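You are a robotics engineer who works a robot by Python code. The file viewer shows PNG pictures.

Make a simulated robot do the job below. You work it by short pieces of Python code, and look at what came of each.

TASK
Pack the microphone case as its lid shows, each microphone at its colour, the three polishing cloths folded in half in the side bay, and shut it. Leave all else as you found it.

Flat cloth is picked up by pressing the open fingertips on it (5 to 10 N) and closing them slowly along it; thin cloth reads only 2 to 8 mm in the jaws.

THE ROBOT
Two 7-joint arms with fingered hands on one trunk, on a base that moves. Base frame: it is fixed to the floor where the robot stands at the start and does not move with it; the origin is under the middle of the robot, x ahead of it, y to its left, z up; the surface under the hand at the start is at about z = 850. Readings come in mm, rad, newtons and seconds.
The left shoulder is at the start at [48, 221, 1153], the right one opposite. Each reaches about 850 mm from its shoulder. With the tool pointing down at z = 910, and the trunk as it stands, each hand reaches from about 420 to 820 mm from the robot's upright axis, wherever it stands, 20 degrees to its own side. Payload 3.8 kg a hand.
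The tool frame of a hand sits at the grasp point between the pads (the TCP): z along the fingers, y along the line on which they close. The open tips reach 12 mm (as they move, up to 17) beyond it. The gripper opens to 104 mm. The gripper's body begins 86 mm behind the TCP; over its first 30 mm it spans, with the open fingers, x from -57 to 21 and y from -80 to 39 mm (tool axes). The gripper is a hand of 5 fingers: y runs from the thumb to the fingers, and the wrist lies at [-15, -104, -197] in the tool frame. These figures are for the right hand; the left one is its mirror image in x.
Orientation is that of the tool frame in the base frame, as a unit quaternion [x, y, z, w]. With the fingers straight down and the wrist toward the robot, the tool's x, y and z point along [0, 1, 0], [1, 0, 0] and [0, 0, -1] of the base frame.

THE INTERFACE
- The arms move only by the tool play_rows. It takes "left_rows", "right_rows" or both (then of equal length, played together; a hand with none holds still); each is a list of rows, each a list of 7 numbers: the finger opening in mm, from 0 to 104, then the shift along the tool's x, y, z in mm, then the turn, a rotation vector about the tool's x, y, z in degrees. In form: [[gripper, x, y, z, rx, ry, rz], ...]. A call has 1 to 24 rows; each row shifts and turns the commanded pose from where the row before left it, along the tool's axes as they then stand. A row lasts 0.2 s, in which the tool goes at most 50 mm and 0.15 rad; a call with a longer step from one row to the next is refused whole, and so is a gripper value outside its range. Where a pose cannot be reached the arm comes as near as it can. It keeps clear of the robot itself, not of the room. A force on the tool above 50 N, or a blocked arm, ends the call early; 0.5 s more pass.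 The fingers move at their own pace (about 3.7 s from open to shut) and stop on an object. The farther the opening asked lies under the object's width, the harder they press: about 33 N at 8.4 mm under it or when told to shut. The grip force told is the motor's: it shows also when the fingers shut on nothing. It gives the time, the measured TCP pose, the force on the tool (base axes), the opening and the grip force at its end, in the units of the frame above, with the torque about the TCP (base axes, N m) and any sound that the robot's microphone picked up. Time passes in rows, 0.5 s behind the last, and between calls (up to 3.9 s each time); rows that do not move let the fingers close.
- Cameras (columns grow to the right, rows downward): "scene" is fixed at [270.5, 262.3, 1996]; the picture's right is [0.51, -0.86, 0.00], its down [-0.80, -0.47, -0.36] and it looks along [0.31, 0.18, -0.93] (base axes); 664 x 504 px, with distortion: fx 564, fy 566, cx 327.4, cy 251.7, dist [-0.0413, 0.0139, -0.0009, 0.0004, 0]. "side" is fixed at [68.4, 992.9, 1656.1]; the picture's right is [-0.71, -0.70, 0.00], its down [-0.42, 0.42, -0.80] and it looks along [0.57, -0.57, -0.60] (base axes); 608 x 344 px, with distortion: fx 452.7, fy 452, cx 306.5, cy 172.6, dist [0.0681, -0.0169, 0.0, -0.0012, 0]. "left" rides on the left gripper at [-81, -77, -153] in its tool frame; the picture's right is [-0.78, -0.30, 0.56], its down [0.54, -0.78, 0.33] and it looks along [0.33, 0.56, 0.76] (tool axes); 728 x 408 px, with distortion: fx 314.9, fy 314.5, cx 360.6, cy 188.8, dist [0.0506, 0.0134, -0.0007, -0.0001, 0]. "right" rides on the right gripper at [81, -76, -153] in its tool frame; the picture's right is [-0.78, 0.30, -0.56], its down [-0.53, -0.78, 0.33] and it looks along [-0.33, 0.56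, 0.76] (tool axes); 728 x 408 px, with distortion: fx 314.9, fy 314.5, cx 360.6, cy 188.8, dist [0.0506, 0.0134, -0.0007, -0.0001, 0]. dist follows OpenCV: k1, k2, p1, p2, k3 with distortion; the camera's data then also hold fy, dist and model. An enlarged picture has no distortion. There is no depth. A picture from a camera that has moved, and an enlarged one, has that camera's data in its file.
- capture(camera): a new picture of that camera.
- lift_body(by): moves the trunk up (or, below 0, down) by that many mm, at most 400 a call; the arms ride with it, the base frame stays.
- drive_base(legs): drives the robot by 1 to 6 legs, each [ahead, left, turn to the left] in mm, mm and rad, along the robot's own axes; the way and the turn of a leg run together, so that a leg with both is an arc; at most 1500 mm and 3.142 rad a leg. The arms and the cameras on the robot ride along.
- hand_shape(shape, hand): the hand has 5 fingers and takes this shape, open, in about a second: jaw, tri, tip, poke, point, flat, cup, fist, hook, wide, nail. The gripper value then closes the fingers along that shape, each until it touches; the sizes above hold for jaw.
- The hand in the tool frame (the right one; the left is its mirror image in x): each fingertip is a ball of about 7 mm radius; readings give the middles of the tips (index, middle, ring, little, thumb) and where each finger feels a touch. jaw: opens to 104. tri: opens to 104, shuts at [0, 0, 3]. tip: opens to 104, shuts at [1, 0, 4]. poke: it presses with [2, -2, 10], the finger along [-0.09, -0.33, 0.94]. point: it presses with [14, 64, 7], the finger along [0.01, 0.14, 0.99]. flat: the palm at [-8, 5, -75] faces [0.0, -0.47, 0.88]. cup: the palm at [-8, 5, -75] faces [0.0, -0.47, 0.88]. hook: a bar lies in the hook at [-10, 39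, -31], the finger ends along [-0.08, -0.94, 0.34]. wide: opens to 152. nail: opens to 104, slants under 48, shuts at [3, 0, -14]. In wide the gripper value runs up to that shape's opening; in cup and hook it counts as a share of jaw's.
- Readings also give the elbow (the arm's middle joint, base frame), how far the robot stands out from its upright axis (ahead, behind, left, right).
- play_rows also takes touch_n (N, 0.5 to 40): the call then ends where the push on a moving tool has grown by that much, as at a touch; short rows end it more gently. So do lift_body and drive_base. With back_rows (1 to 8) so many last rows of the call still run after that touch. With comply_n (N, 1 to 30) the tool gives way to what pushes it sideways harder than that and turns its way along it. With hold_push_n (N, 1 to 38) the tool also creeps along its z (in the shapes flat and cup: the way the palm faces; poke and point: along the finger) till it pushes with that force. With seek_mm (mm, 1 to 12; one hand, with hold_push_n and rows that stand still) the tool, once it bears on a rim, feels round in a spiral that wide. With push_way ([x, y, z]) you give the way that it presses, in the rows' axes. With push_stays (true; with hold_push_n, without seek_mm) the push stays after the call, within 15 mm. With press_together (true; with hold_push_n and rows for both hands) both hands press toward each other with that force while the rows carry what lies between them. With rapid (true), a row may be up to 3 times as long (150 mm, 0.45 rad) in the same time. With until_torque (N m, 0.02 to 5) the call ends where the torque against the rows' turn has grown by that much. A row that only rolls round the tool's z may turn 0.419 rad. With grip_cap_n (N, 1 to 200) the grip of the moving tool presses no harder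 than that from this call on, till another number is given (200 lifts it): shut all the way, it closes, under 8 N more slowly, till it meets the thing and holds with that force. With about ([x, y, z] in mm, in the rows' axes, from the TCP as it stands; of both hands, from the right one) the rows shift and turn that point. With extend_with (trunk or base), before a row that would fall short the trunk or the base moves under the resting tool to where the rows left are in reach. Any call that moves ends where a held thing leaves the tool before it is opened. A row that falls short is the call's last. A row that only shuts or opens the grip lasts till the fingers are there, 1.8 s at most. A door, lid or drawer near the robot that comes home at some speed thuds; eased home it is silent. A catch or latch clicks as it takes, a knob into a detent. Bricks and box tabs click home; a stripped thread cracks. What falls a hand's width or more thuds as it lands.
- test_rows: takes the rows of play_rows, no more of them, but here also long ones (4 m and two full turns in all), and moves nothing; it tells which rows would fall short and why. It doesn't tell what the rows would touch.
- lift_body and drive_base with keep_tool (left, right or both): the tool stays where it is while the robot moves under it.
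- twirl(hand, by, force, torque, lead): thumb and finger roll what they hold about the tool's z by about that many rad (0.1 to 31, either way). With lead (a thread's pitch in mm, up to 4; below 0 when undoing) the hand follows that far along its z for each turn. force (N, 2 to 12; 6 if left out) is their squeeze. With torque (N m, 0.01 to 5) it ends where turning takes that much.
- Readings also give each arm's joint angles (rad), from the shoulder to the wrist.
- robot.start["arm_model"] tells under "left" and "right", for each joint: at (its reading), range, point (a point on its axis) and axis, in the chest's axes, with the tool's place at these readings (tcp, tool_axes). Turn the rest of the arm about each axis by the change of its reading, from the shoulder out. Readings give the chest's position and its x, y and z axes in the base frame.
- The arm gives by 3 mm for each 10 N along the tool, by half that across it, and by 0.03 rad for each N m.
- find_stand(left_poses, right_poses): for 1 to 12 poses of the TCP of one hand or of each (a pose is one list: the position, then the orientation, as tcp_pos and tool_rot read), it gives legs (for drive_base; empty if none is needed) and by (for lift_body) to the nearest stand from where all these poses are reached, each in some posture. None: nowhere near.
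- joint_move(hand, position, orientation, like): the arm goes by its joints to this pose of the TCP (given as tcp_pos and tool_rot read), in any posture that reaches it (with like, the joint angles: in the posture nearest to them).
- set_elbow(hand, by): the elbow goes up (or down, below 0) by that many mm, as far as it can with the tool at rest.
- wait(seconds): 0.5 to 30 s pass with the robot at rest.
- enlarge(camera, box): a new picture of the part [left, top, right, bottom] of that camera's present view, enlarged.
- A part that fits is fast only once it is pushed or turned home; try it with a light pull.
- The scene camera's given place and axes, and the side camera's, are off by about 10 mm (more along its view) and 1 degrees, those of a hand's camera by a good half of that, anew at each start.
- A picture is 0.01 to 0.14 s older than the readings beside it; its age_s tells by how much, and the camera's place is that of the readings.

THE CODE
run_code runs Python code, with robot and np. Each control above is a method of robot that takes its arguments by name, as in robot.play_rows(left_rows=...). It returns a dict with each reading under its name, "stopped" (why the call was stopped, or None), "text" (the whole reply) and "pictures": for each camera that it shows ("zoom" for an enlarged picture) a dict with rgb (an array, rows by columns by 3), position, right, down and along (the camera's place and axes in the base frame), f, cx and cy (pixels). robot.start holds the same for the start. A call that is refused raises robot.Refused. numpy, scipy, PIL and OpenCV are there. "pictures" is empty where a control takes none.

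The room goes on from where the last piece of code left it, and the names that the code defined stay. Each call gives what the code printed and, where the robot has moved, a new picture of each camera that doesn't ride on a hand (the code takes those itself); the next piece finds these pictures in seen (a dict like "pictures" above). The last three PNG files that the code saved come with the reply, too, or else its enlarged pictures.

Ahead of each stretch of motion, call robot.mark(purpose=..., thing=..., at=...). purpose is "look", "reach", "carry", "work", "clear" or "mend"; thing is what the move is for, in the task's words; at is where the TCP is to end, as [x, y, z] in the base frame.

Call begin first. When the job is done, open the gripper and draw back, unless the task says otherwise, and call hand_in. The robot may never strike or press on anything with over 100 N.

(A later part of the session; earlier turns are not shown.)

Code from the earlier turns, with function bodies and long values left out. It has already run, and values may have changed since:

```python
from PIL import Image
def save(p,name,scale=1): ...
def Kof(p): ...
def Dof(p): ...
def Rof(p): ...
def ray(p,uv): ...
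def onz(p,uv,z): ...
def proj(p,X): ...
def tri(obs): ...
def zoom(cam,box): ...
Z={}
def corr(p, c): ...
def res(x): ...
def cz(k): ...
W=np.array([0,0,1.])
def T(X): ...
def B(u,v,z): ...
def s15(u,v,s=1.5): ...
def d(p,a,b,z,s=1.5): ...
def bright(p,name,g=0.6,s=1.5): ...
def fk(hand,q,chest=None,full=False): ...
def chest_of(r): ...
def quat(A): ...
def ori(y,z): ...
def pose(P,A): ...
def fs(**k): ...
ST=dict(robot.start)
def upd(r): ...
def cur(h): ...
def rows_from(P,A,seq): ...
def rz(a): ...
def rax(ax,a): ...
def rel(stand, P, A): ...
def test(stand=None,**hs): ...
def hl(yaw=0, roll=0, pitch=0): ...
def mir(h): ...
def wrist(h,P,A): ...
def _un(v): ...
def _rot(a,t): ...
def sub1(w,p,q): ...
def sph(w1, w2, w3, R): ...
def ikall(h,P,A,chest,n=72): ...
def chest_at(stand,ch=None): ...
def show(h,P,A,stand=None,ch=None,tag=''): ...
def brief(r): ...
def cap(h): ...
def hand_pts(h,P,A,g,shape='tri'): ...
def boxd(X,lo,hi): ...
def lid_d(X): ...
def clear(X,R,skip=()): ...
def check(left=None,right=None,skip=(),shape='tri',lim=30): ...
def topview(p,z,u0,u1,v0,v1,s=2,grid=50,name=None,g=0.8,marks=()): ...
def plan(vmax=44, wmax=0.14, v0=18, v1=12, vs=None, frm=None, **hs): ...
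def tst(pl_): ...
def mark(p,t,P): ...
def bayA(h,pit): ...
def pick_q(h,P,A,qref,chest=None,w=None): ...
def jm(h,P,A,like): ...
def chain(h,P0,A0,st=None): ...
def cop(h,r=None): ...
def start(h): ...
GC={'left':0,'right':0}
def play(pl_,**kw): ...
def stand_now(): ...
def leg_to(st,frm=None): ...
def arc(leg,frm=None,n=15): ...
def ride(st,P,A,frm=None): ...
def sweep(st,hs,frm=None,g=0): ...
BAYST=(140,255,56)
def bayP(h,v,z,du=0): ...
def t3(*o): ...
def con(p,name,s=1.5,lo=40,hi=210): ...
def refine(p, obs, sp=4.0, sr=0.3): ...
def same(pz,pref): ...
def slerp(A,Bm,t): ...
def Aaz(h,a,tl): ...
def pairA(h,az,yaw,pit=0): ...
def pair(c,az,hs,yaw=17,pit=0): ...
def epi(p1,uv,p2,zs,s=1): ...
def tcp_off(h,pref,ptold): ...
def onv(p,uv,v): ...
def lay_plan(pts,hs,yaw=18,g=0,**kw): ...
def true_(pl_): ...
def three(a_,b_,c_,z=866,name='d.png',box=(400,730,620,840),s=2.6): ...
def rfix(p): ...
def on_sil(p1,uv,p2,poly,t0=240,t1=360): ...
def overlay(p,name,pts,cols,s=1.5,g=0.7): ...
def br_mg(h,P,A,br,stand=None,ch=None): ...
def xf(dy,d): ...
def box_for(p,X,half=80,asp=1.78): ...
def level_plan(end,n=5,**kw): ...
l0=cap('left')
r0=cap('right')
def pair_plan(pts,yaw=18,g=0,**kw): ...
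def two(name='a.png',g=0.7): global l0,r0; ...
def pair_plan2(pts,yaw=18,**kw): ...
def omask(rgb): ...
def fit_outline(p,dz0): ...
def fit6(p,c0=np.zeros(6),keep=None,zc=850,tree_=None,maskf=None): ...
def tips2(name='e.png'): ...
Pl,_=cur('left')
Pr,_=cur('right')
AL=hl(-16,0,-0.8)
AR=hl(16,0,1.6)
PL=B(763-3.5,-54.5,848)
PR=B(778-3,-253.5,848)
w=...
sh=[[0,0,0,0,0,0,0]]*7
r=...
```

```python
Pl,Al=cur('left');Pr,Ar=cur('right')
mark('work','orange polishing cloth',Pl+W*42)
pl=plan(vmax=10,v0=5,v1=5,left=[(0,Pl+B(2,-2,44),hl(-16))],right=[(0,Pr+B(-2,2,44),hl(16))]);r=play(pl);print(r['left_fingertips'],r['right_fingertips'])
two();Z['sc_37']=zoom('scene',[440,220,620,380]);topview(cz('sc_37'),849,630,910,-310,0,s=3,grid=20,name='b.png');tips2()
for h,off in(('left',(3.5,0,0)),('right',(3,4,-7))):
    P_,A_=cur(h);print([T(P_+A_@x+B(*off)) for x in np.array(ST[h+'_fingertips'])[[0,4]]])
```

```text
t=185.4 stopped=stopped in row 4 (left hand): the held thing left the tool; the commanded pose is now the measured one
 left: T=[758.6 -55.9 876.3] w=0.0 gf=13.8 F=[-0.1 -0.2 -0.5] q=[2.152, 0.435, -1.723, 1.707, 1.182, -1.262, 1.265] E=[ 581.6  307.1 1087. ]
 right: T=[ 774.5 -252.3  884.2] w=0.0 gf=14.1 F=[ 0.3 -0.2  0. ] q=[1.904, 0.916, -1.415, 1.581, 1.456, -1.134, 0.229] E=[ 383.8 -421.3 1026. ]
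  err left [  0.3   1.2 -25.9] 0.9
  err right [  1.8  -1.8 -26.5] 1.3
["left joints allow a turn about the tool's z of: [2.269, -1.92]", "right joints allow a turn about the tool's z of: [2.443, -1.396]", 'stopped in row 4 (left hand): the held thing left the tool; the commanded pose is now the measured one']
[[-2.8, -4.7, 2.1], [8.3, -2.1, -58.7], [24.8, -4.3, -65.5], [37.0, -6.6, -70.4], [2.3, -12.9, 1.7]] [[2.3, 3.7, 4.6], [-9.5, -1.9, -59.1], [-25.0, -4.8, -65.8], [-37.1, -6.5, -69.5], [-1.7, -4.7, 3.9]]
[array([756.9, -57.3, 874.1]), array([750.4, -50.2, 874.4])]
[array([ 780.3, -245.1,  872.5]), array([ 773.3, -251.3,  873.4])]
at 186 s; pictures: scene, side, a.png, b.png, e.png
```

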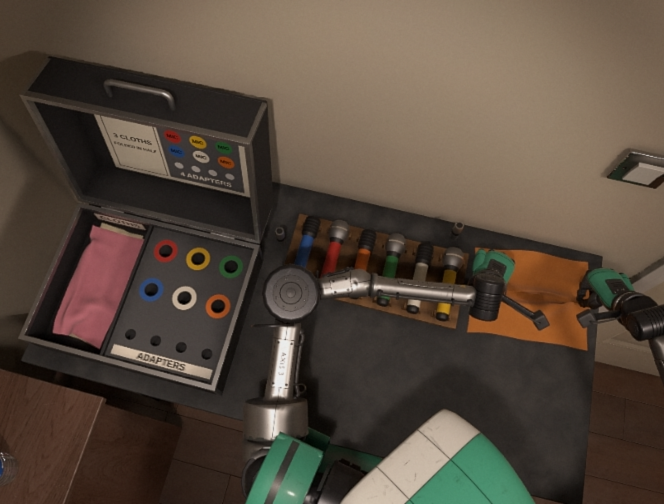

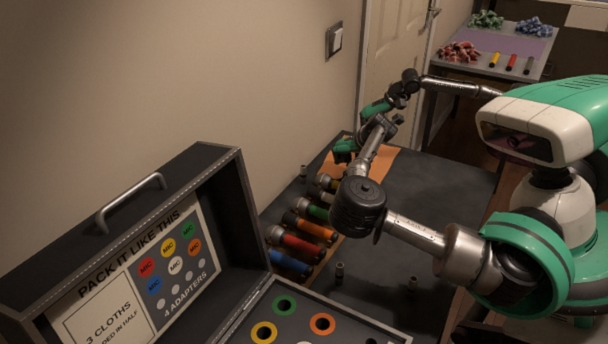

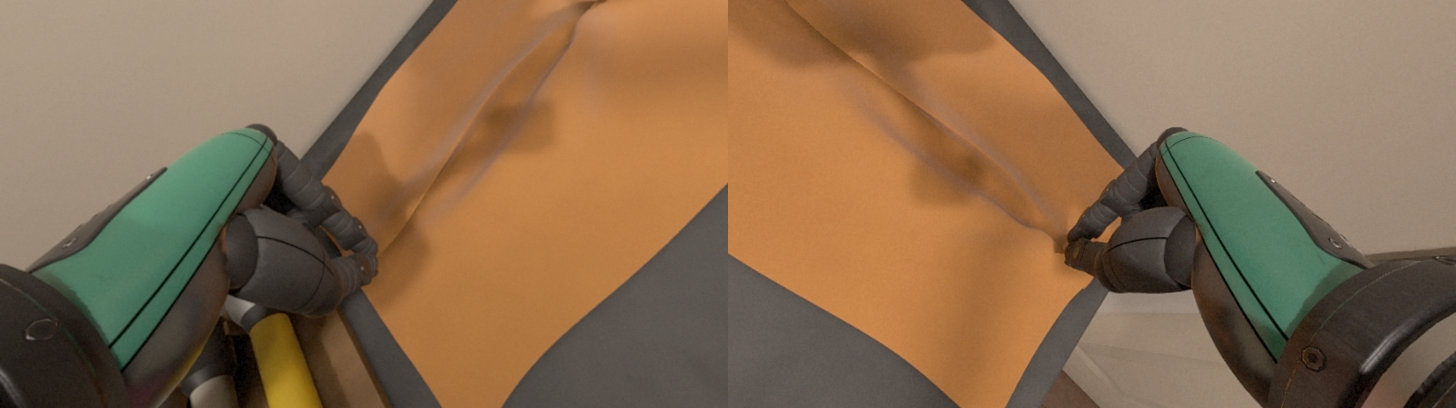

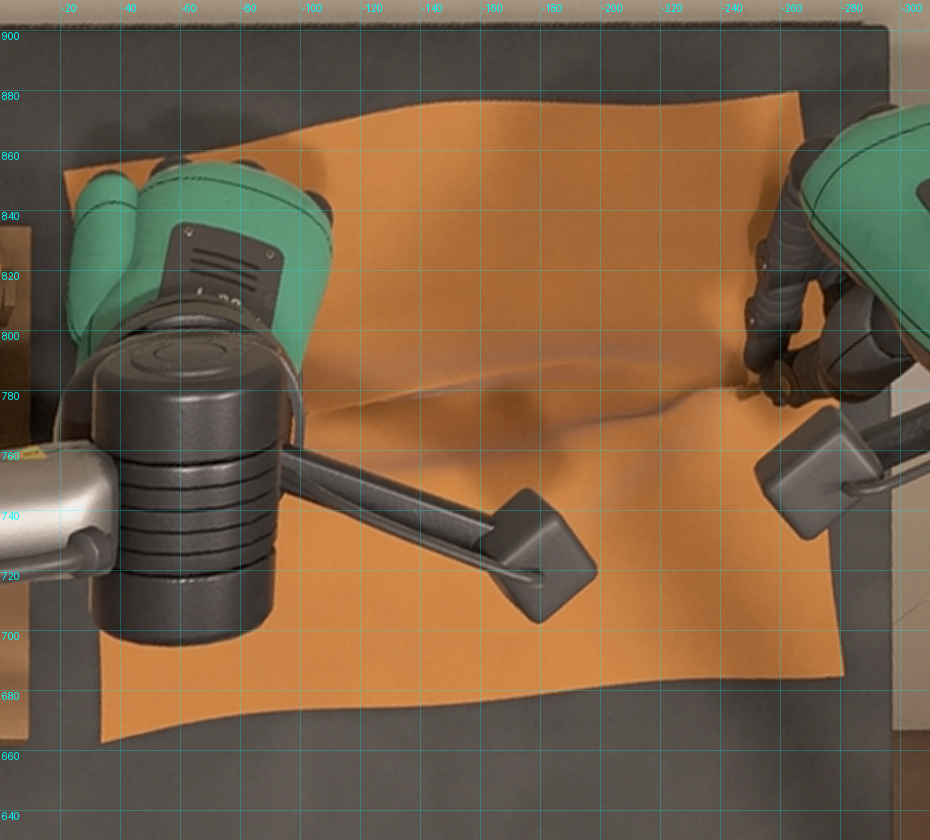

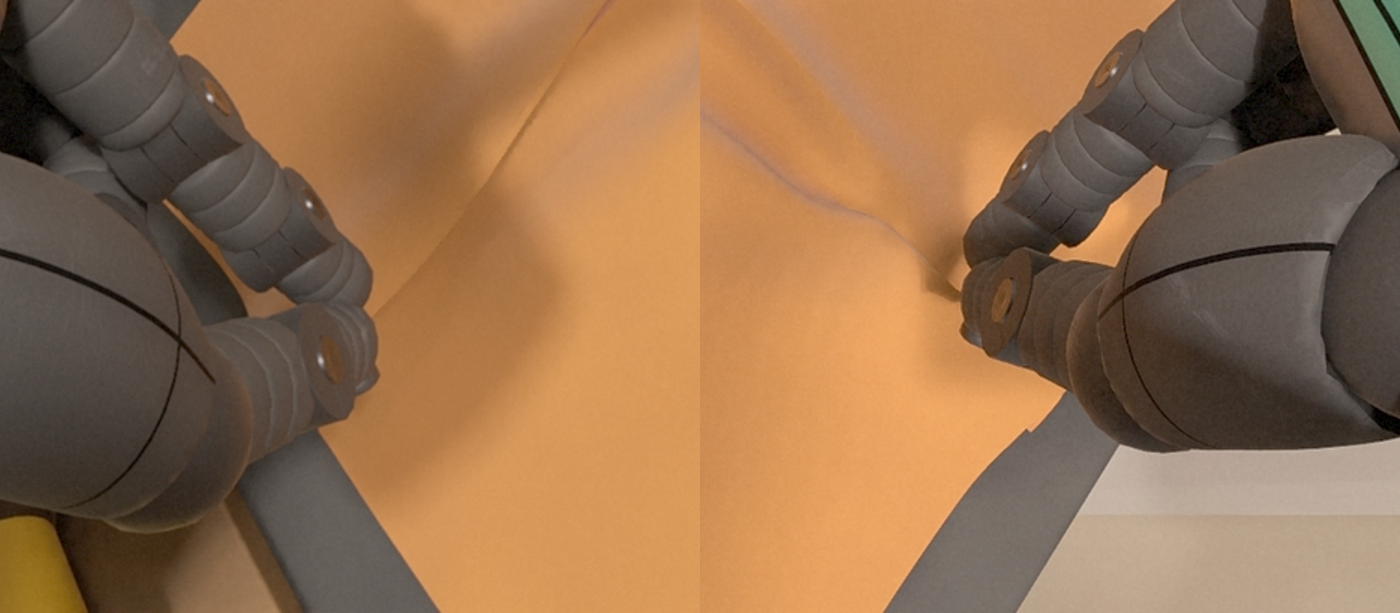

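```python
Z['l0_38']=zoom('left',[330,0,690,300]);Z['r0_38']=zoom('right',[80,60,420,340]);Z['sc_38']=zoom('scene',[520,265,610,335])
for k,n in(('l0_38','a.png'),('r0_38','b.png'),('sc_38','c.png')):
    x=Z[k]['rgb'].astype(float);lo,hi=np.percentile(x[...,0],[15,99.5]);g_=np.clip((x[...,0]-lo)/(hi-lo),0,1);Image.fromarray((g_*255).astype(np.uint8)).resize((int(x.shape[1]*1.5),int(x.shape[0]*1.5))).save(n)
```

```text
at 186 s; pictures: a.png, b.png, c.png
```

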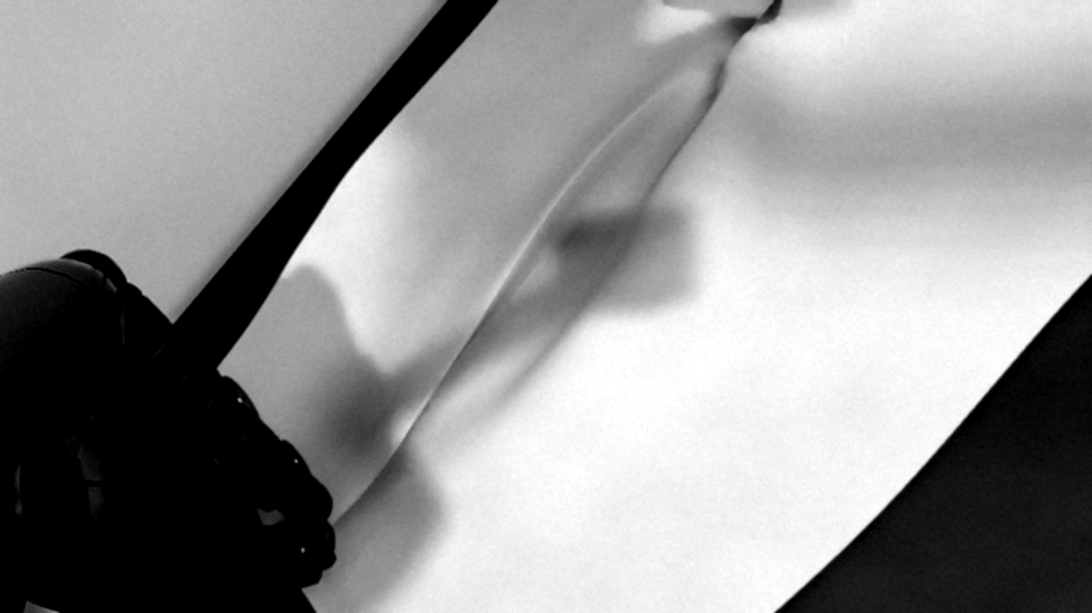

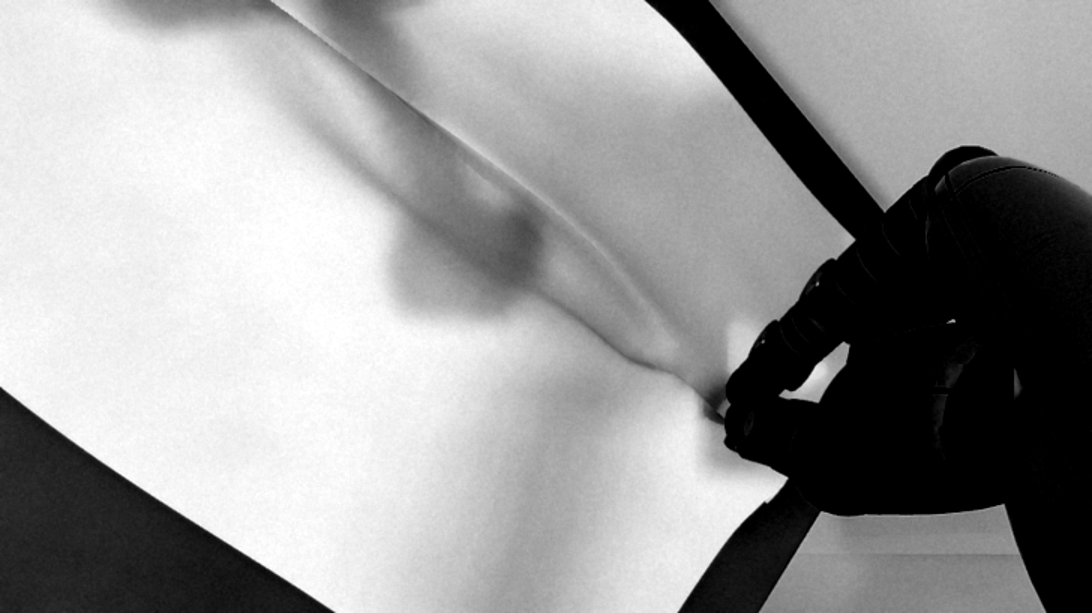

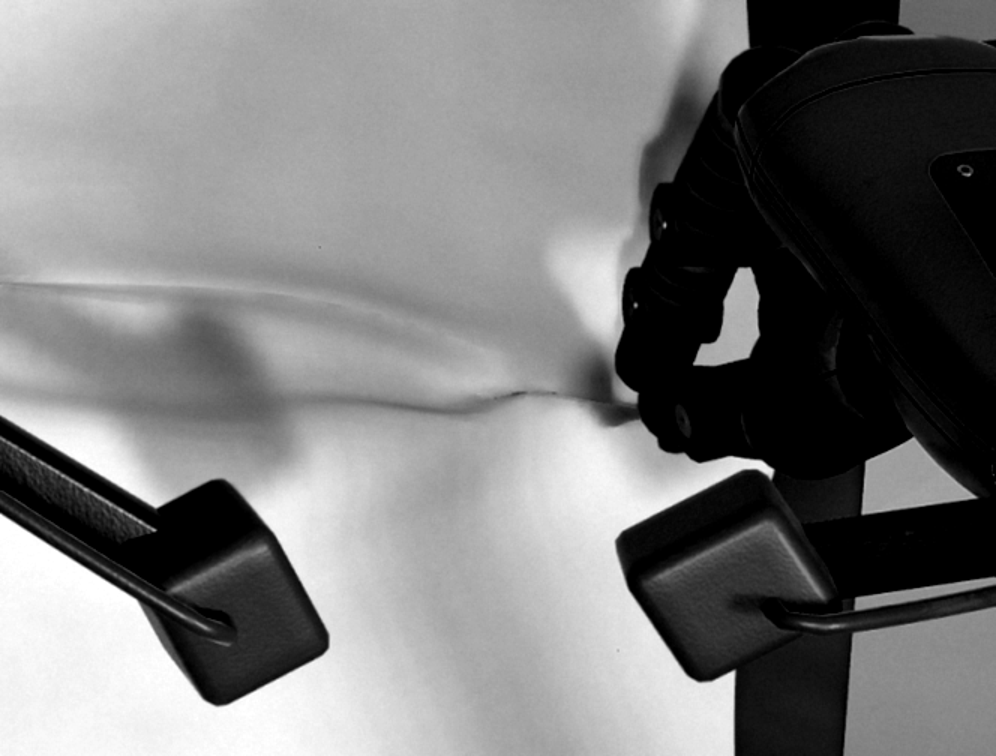

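```python
AL=hl(-16,0,-1.6);AR=hl(16,0,2.4)
PL=B(772.5-3.5,-57,848);PR=B(772.5-3,-255,848)
mark('mend','orange polishing cloth',PL+W*12)
pl=plan(vmax=3.2,v0=3,v1=2,left=[(46,PL+B(-4,0,23),AL),(46,PL+W*14,AL)],right=[(46,PR+B(2,0,31),AR),(46,PR+W*22,AR)])
for h in pl: pl[h]=[(46,P_,A_) for g,P_,A_ in pl[h]]
print(len(pl['left']));r=play(pl);print(r['left_fingertips'],r['right_fingertips'])
two();Z['sc_39']=zoom('scene',[440,220,620,380]);topview(cz('sc_39'),849,630,910,-310,0,s=3,grid=20,name='b.png');tips2()
for h,off in(('left',(3.5,0,0)),('right',(3,4,-7))):
    P_,A_=cur(h);print([T(P_+A_@x+B(*off)) for x in np.array(ST[h+'_fingertips'])[[0,4]]])
```

```text
6
t=187.5 stopped=None
 left: T=[769.  -56.9 862.4] w=46.4 gf=0.1 F=[-0.1 -0.2 -0.1] q=[2.122, 0.429, -1.737, 1.682, 1.143, -1.229, 1.267] E=[ 583.3  305.7 1079. ]
 right: T=[ 769.4 -255.4  870.3] w=45.6 gf=0.0 F=[0.2 0.3 0.1] q=[1.883, 0.93, -1.421, 1.595, 1.447, -1.127, 0.229] E=[ 381.1 -423.8 1022. ]
  err left [-0.   0.1  0.4] 0.0
  err right [-0.1 -0.4  0.3] 0.3
["left joints allow a turn about the tool's z of: [2.269, -1.92]", "right joints allow a turn about the tool's z of: [2.618, -1.396]"]
[[0.9, 30.6, 3.9], [8.0, -4.7, -48.5], [25.4, -6.6, -54.7], [35.6, -7.9, -62.0], [0.2, -32.3, 3.4]] [[-0.1, 29.8, 4.5], [-9.0, -3.4, -47.1], [-25.4, -6.7, -56.3], [-37.2, -8.8, -61.7], [0.5, -30.1, 3.4]]
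[array([802.2, -64.5, 859.4]), array([741.6, -47.9, 858.1])]
[array([ 800.9, -243.2,  857.7]), array([ 743.3, -259.3,  861.1])]
at 188 s; pictures: scene, side, a.png, b.png, e.png
```

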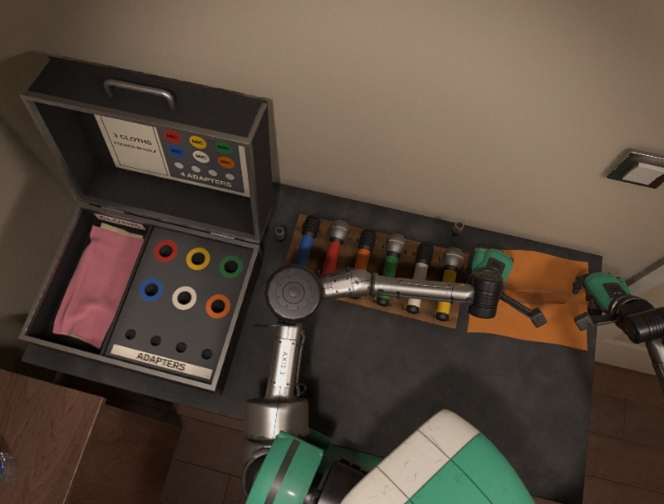

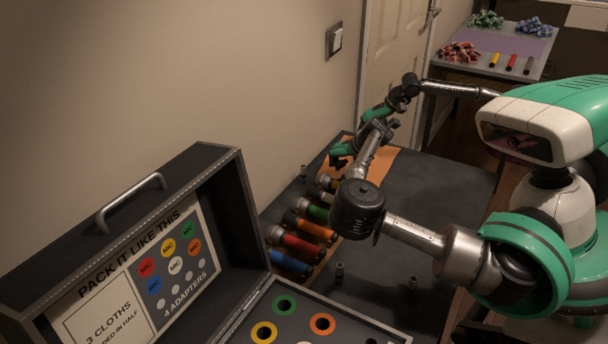

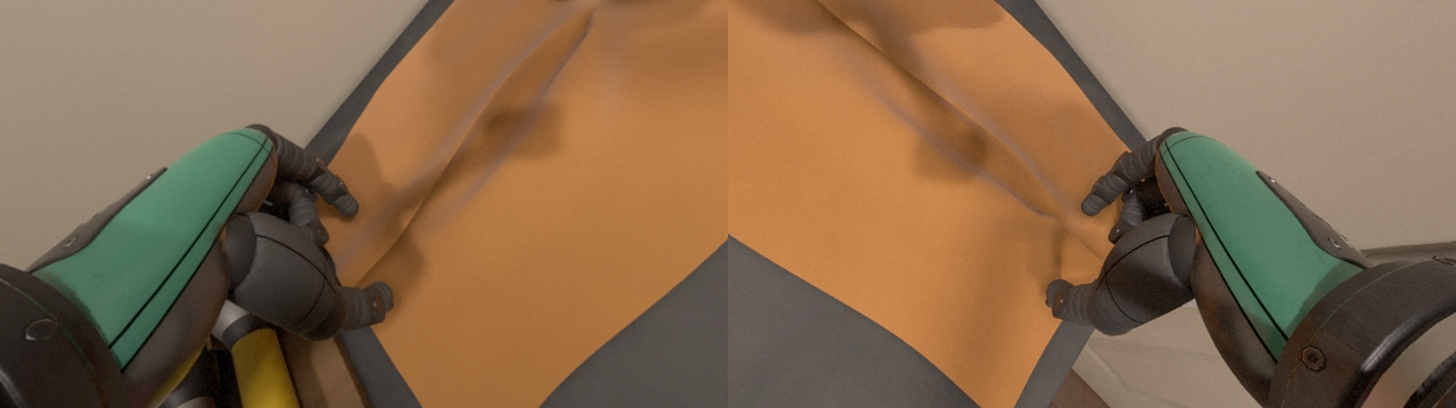

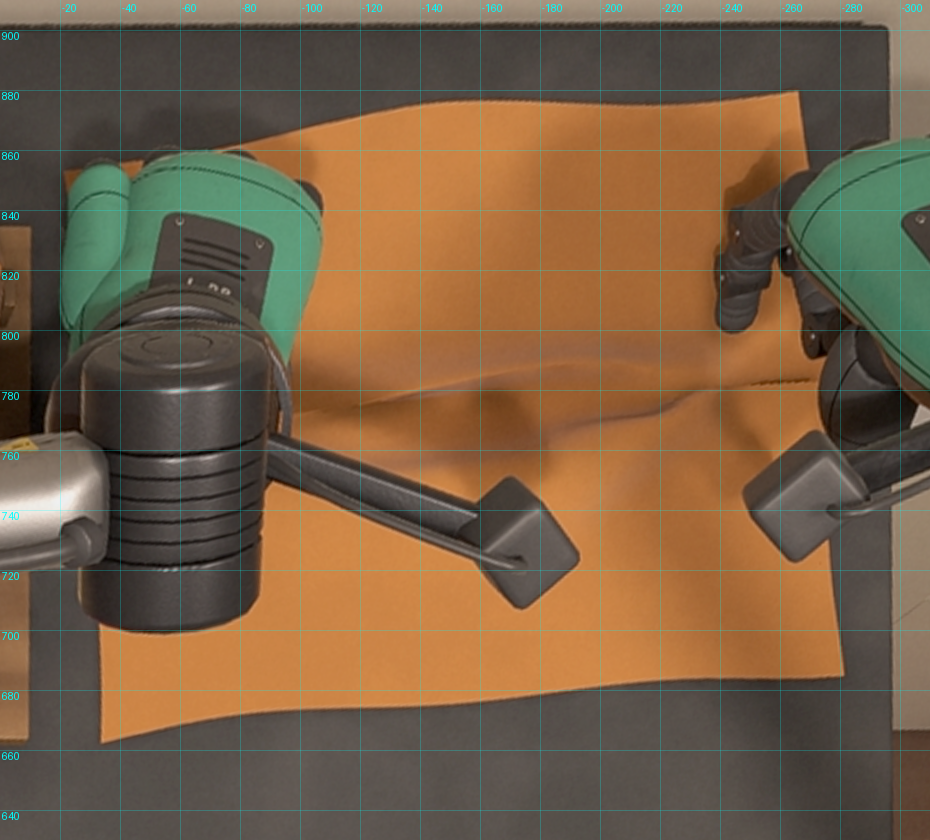

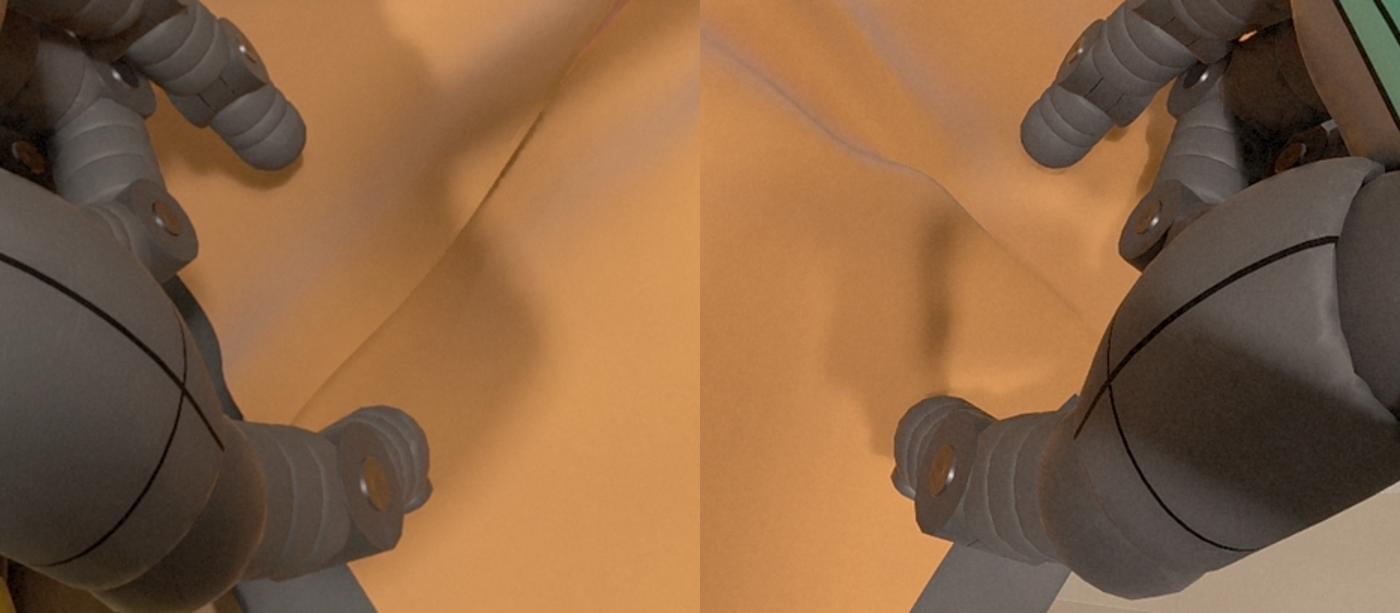

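```python
mark('mend','orange polishing cloth',cur('left')[0]-W*4)
o_=[[46,0,0,0,0,0,0]]*4
r=robot.play_rows(left_rows=o_+[[14,0,0,0,-0.1,0,0]]*6,right_rows=o_+[[14,0,0,0,0.1,0,0]]*6,hold_push_n=8,grip_cap_n=14);brief(r);print(r['left_fingertips'],r['right_fingertips'],cop('left'),cop('right'))
GC['left']=GC['right']=14
two();Z['sc_40']=zoom('scene',[440,220,620,380]);topview(cz('sc_40'),849,630,910,-310,0,s=3,grid=20,name='b.png');tips2()
for h,off in(('left',(3.5,0,0)),('right',(3,4,-7))):
    P_,A_=cur(h);print([T(P_+A_@x+B(*off)) for x in np.array(ST[h+'_fingertips'])[[0,4]]])
```

```text
t=190.0 stopped=None
 left: T=[768.1 -57.3 856.9] w=11.8 gf=5.7 F=[-0.7 -1.   7.3] q=[2.108, 0.431, -1.742, 1.693, 1.114, -1.218, 1.281] E=[ 584.6  306.5 1075.1]
 right: T=[ 768.9 -254.6  864.3] w=16.0 gf=10.0 F=[ 1.  -0.3  6.9] q=[1.869, 0.927, -1.424, 1.593, 1.438, -1.121, 0.23] E=[ 381.2 -423.5 1018.8]
[[-1.8, 4.6, 0.4], [8.1, -4.5, -56.6], [25.2, -7.6, -63.6], [37.0, -6.8, -69.6], [-1.1, -10.0, 1.0]] [[1.1, 8.8, 1.5], [-7.9, -4.4, -57.6], [-24.2, -6.5, -64.1], [-36.2, -7.9, -69.5], [0.2, -6.4, -0.2]] (np.float64(-7.3), array([  5.5, -13.7])) (np.float64(-6.9), array([3.7, 2.3]))
[array([775.5, -60.3, 856.7]), array([761.8, -55.6, 855.5])]
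[array([ 780. , -247.1,  855.5]), array([ 765.7, -252.2,  857.8])]
at 190 s; pictures: scene, side, a.png, b.png, e.png
```

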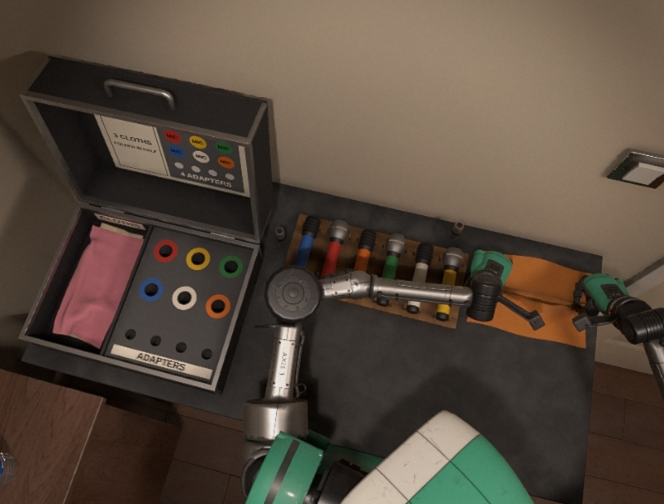

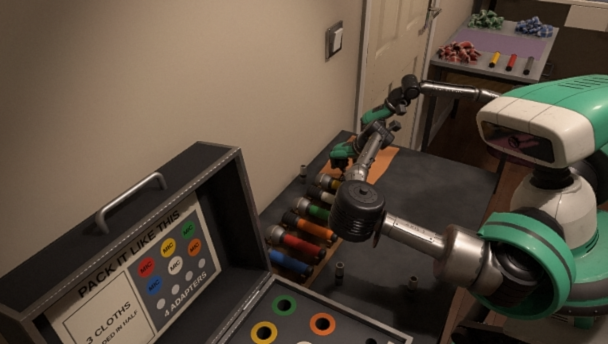

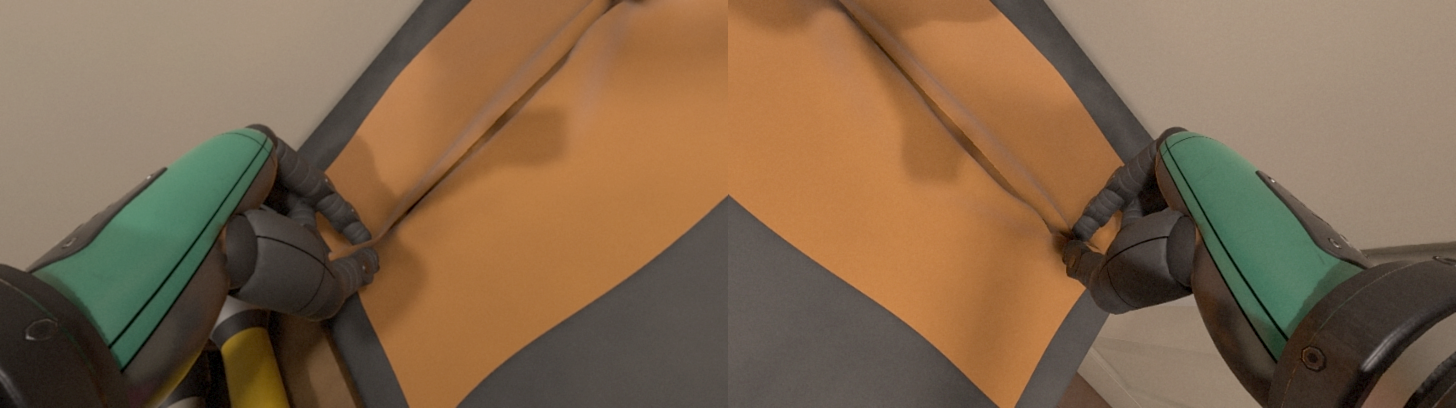

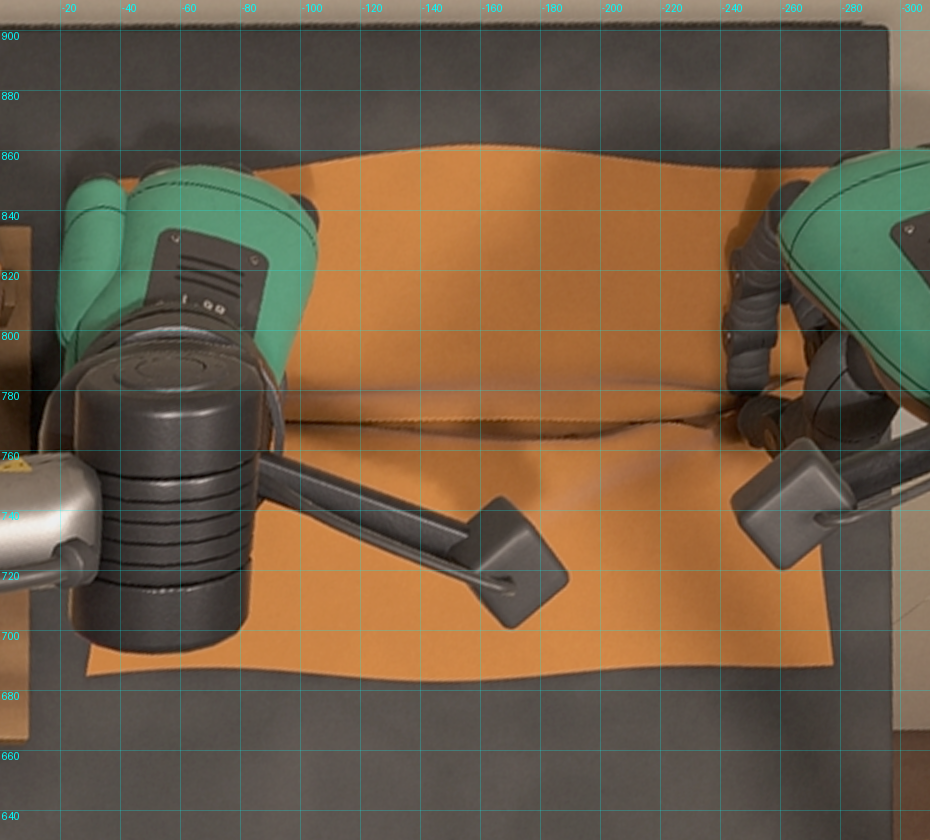

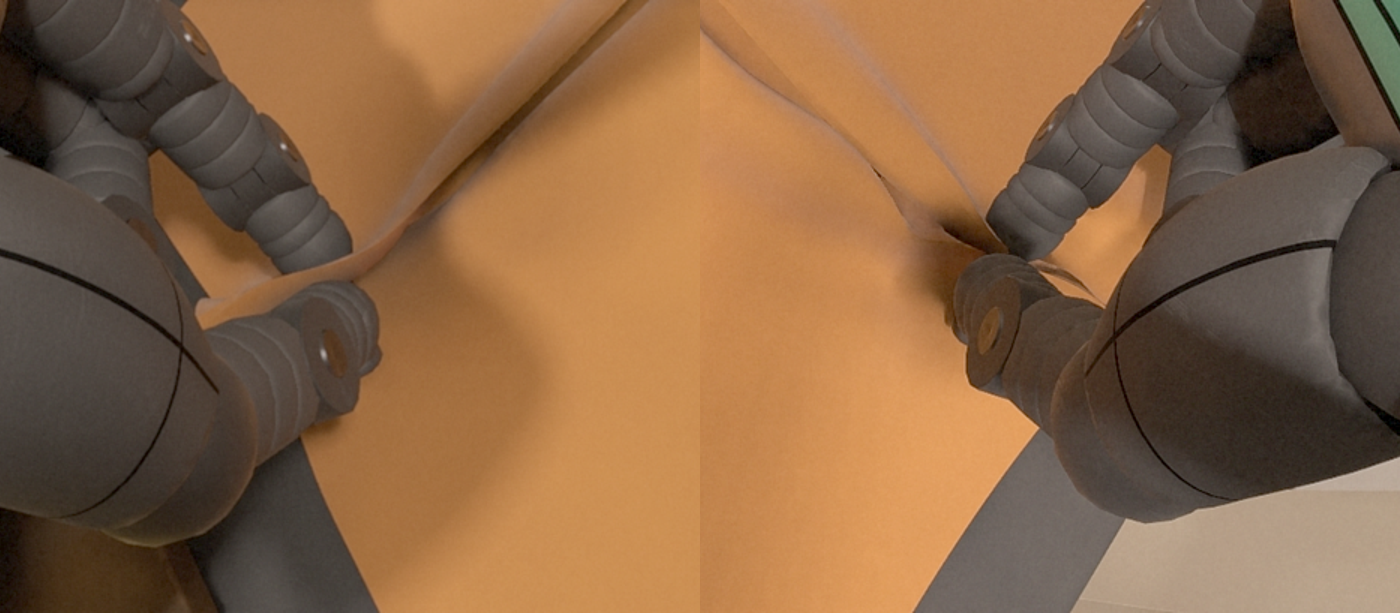

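```python
mark('mend','orange polishing cloth',cur('left')[0]+W*3)
r=robot.play_rows(left_rows=[[0,0,0,-2.2,0.5,0,0],[0,0,0,-2.2,0.5,0,0]]+[[0,0,0,0,0,0,0]]*2,right_rows=[[0,0,0,-2.2,-0.7,0,0],[0,0,0,-2.2,-0.7,0,0]]+[[0,0,0,0,0,0,0]]*2,grip_cap_n=14);brief(r);print(r['left_fingertips'],r['right_fingertips'])
GC['left']=GC['right']=0
tips2()
```

```text
t=191.3 stopped=None
 left: T=[768.6 -56.9 857.4] w=6.1 gf=13.8 F=[-1.6 -0.7  2.1] q=[2.108, 0.429, -1.733, 1.679, 1.14, -1.225, 1.26] E=[ 584.   305.5 1075. ]
 right: T=[ 768.6 -254.5  864.8] w=12.5 gf=13.2 F=[1.7 0.9 2.5] q=[1.868, 0.939, -1.419, 1.609, 1.433, -1.112, 0.237] E=[ 378.6 -425.3 1019.1]
[[-8.4, 3.0, 2.7], [8.2, -1.8, -58.4], [25.3, -3.9, -64.9], [36.9, -6.7, -70.4], [-0.9, -8.8, 2.7]] [[1.4, 8.8, 2.4], [-8.0, -3.7, -58.4], [-24.4, -5.0, -64.8], [-36.5, -5.2, -71.0], [1.1, -6.6, 0.7]]
at 192 s; pictures: scene, side, e.png
```

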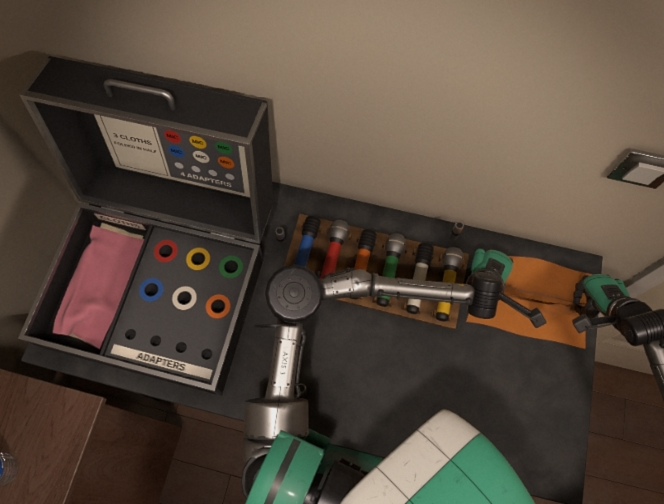

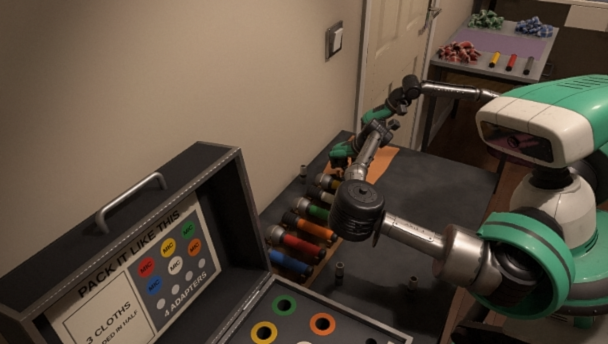

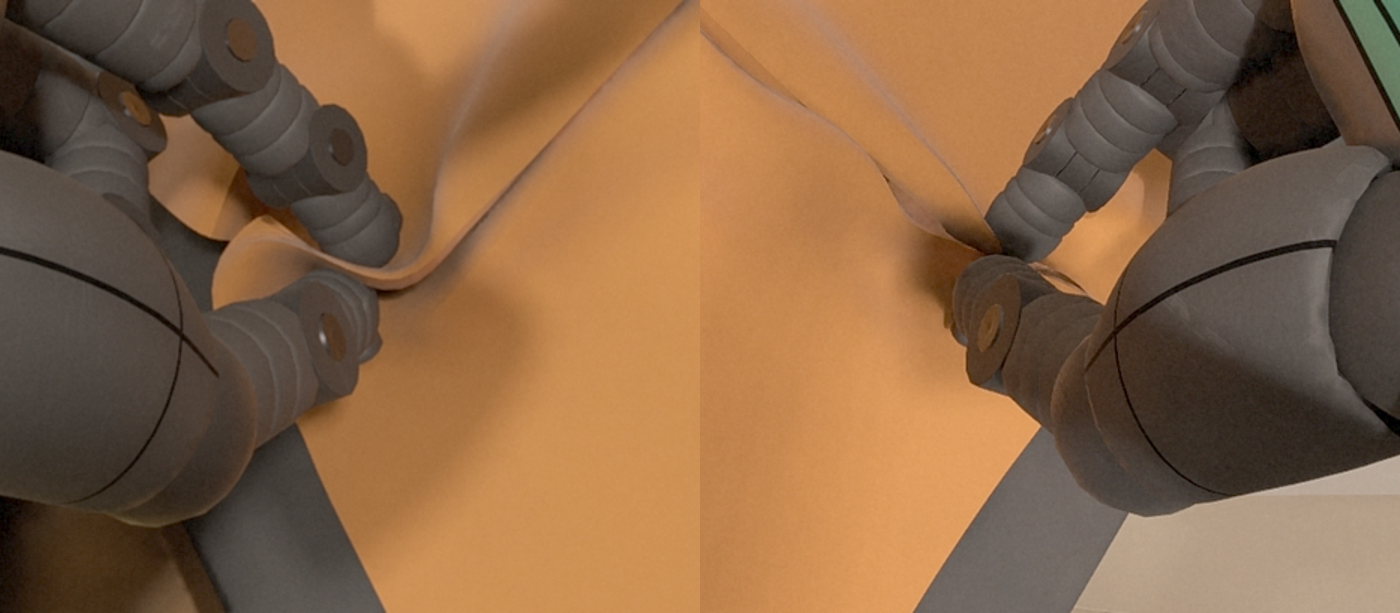

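```python
Pl,Al=cur('left');Pr,Ar=cur('right')
mark('work','orange polishing cloth',Pl+W*48)
pl=plan(vmax=10,v0=5,v1=5,left=[(0,Pl+B(0,-1,50),hl(-16))],right=[(0,Pr+B(0,1,50),hl(16))]);r=play(pl);print(r['left_fingertips'],r['right_fingertips'])
two();Z['sc_41']=zoom('scene',[440,220,620,380]);topview(cz('sc_41'),849,630,910,-310,0,s=3,grid=20,name='b.png');tips2()
for h,off in(('left',(3.5,0,0)),('right',(3,4,-7))):
    P_,A_=cur(h);print([T(P_+A_@x+B(*off)) for x in np.array(ST[h+'_fingertips'])[[0,4]]])
```

```text
t=193.6 stopped=None
 left: T=[769.6 -58.8 905.9] w=1.5 gf=14.4 F=[-0.1 -1.5 -0.4] q=[2.159, 0.408, -1.656, 1.616, 1.243, -1.309, 1.171] E=[ 581.7  300.2 1092. ]
 right: T=[ 769.  -254.5  913.7] w=12.5 gf=13.7 F=[-0.   1.5 -0.1] q=[1.92, 0.935, -1.36, 1.604, 1.464, -1.178, 0.23] E=[ 378.5 -425.1 1031.1]
  err left [ 0.9 -0.8 -1.5] 0.3
  err right [ 0.3 -1.  -1.1] 0.3
["left joints allow a turn about the tool's z of: [2.094, -1.745]", "right joints allow a turn about the tool's z of: [2.618, -1.571]"]
[[-3.2, 3.0, 2.5], [8.2, -1.8, -58.4], [25.3, -3.9, -64.9], [36.9, -6.7, -70.4], [5.8, -7.1, 0.6]] [[1.4, 8.8, 2.4], [-8.0, -3.7, -58.4], [-24.4, -5.0, -64.8], [-36.5, -5.2, -71.0], [1.1, -6.6, 0.7]]
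[array([775.1, -62.7, 903.4]), array([767.8, -51.2, 905.3])]
[array([ 780. , -246.7,  904.4]), array([ 765.3, -251.3,  906. ])]
at 194 s; pictures: scene, side, a.png, b.png, e.png
```

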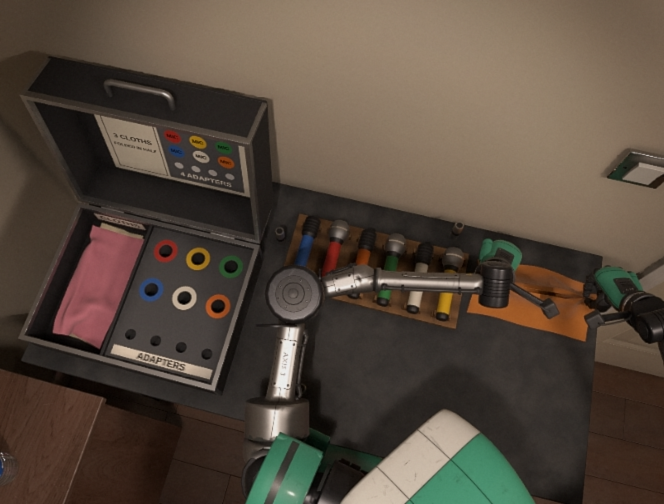

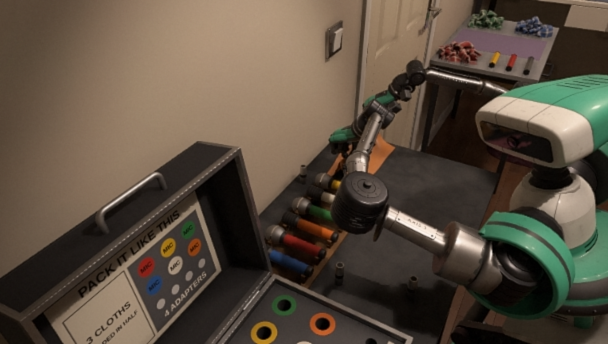

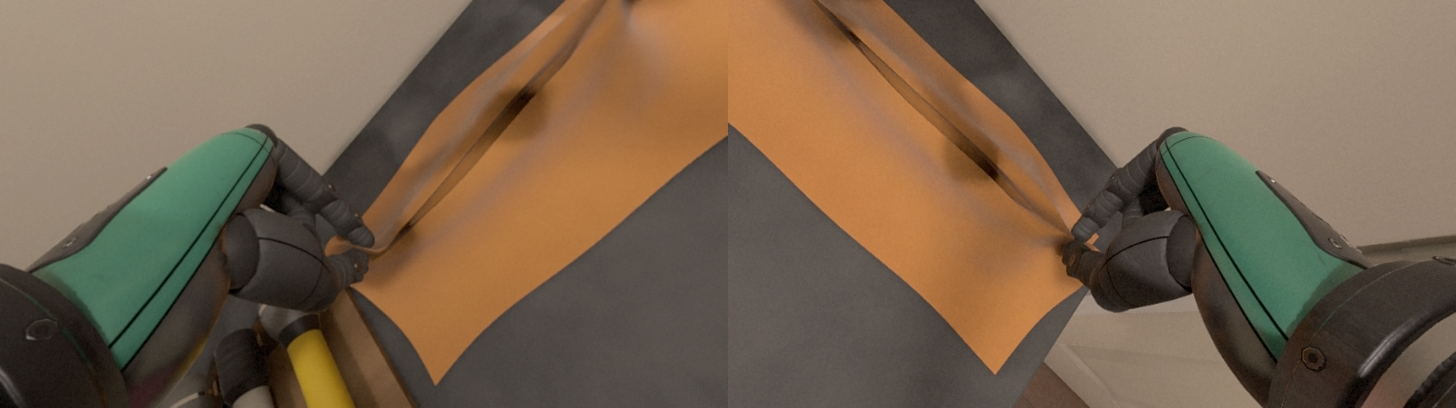

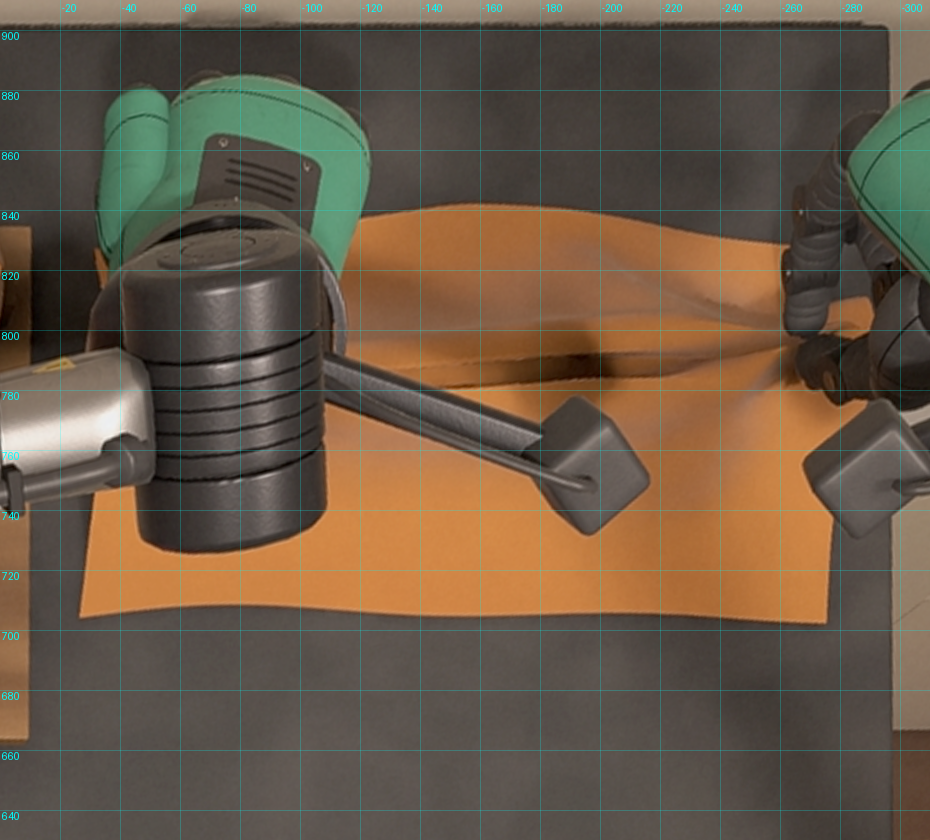

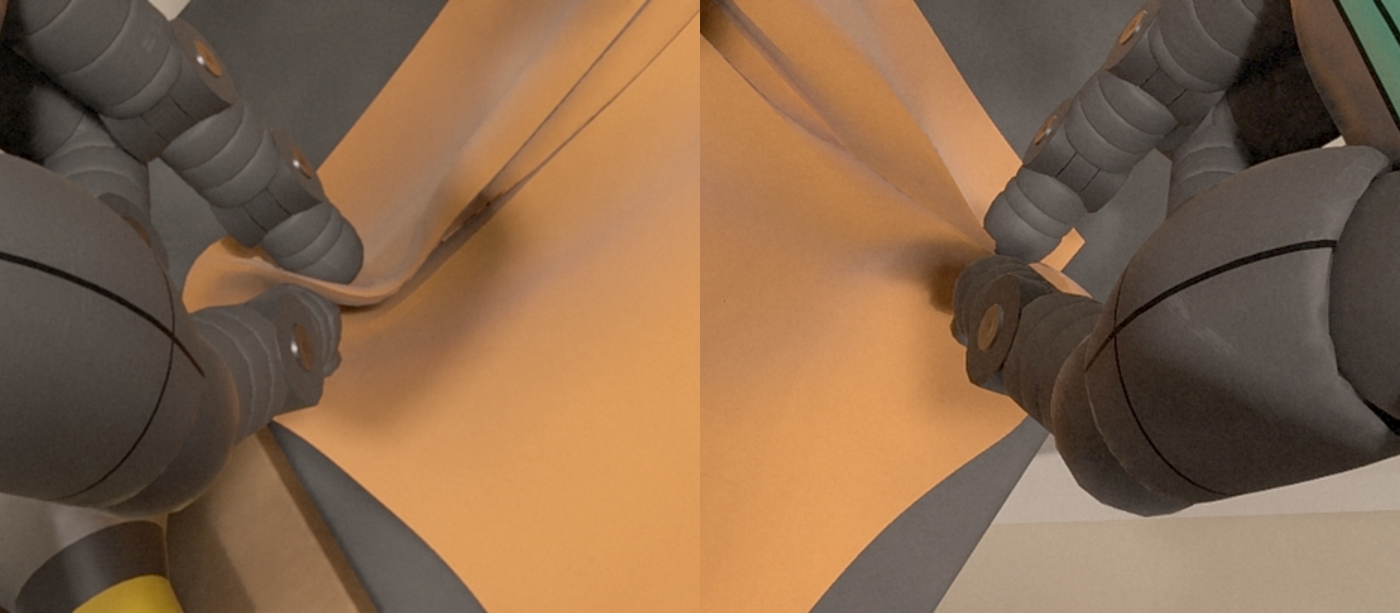

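```python
HS_O=94
def pairO(c,az,hs,yaw=16,pit=0): return pair(c,az,hs,yaw,pit)
pts=[(769,-156.5,922,0,94,0),(765,-155,965,0,94,0),(715,-130,1025,0,94,0),(622,-80,1052,0,94,0)]
pl=pair_plan(pts,yaw=17,vmax=24,v0=8,v1=6,vs=[12,18,24,24])
ok=tst(pl);print(check(**true_(pl),lim=40))
endp={h:pl[h][-1][1:] for h in pl};lg=sweep(BAYST,endp)
if ok:
    mark('carry','orange polishing cloth',endp['left'][0]);r=play(pl);print(r['left_fingertips'],r['right_fingertips'])
    two();tips2();Z['sd_42']=zoom('side',[320,90,470,230]);bright(Z['sd_42'],'c.png',0.7,2)
```

```text
14 rows: every row is in reach
{'self': (20, 1)}
leg [ 56.3 201.9   1.1]
{'self': (21, 0), 'r:lid': (49, 10)}
base max v 561.0 to leg 83.0
t=196.9 stopped=None
 left: T=[ 621.1   14.8 1051.1] w=1.5 gf=14.3 F=[-0.2 -0.3 -0.4] q=[2.464, 0.654, -1.412, 2.025, 1.597, -1.632, 1.272] E=[ 530.3  375.9 1157. ]
 right: T=[ 621.8 -172.8 1058.9] w=12.5 gf=13.8 F=[ 0.2 -0.1  0.1] q=[2.239, 1.011, -1.216, 1.99, 1.677, -1.541, 0.583] E=[ 344.7 -434.4 1088. ]
  err left [-0.9  0.8  0.1] 0.2
  err right [-0.2  1.2 -0.1] 0.5
["left joints allow a turn about the tool's z of: [2.793, -1.92]", "right joints allow a turn about the tool's z of: [2.269, -2.094]"]
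[[-3.2, 3.0, 2.5], [8.2, -1.8, -58.4], [25.3, -3.9, -64.9], [36.9, -6.7, -70.4], [5.8, -7.1, 0.6]] [[1.3, 7.7, 1.9], [-8.0, -3.7, -58.4], [-24.4, -5.0, -64.8], [-36.5, -5.2, -71.0], [1.1, -6.6, 0.7]]
at 198 s; pictures: scene, side, a.png, e.png, c.png
```

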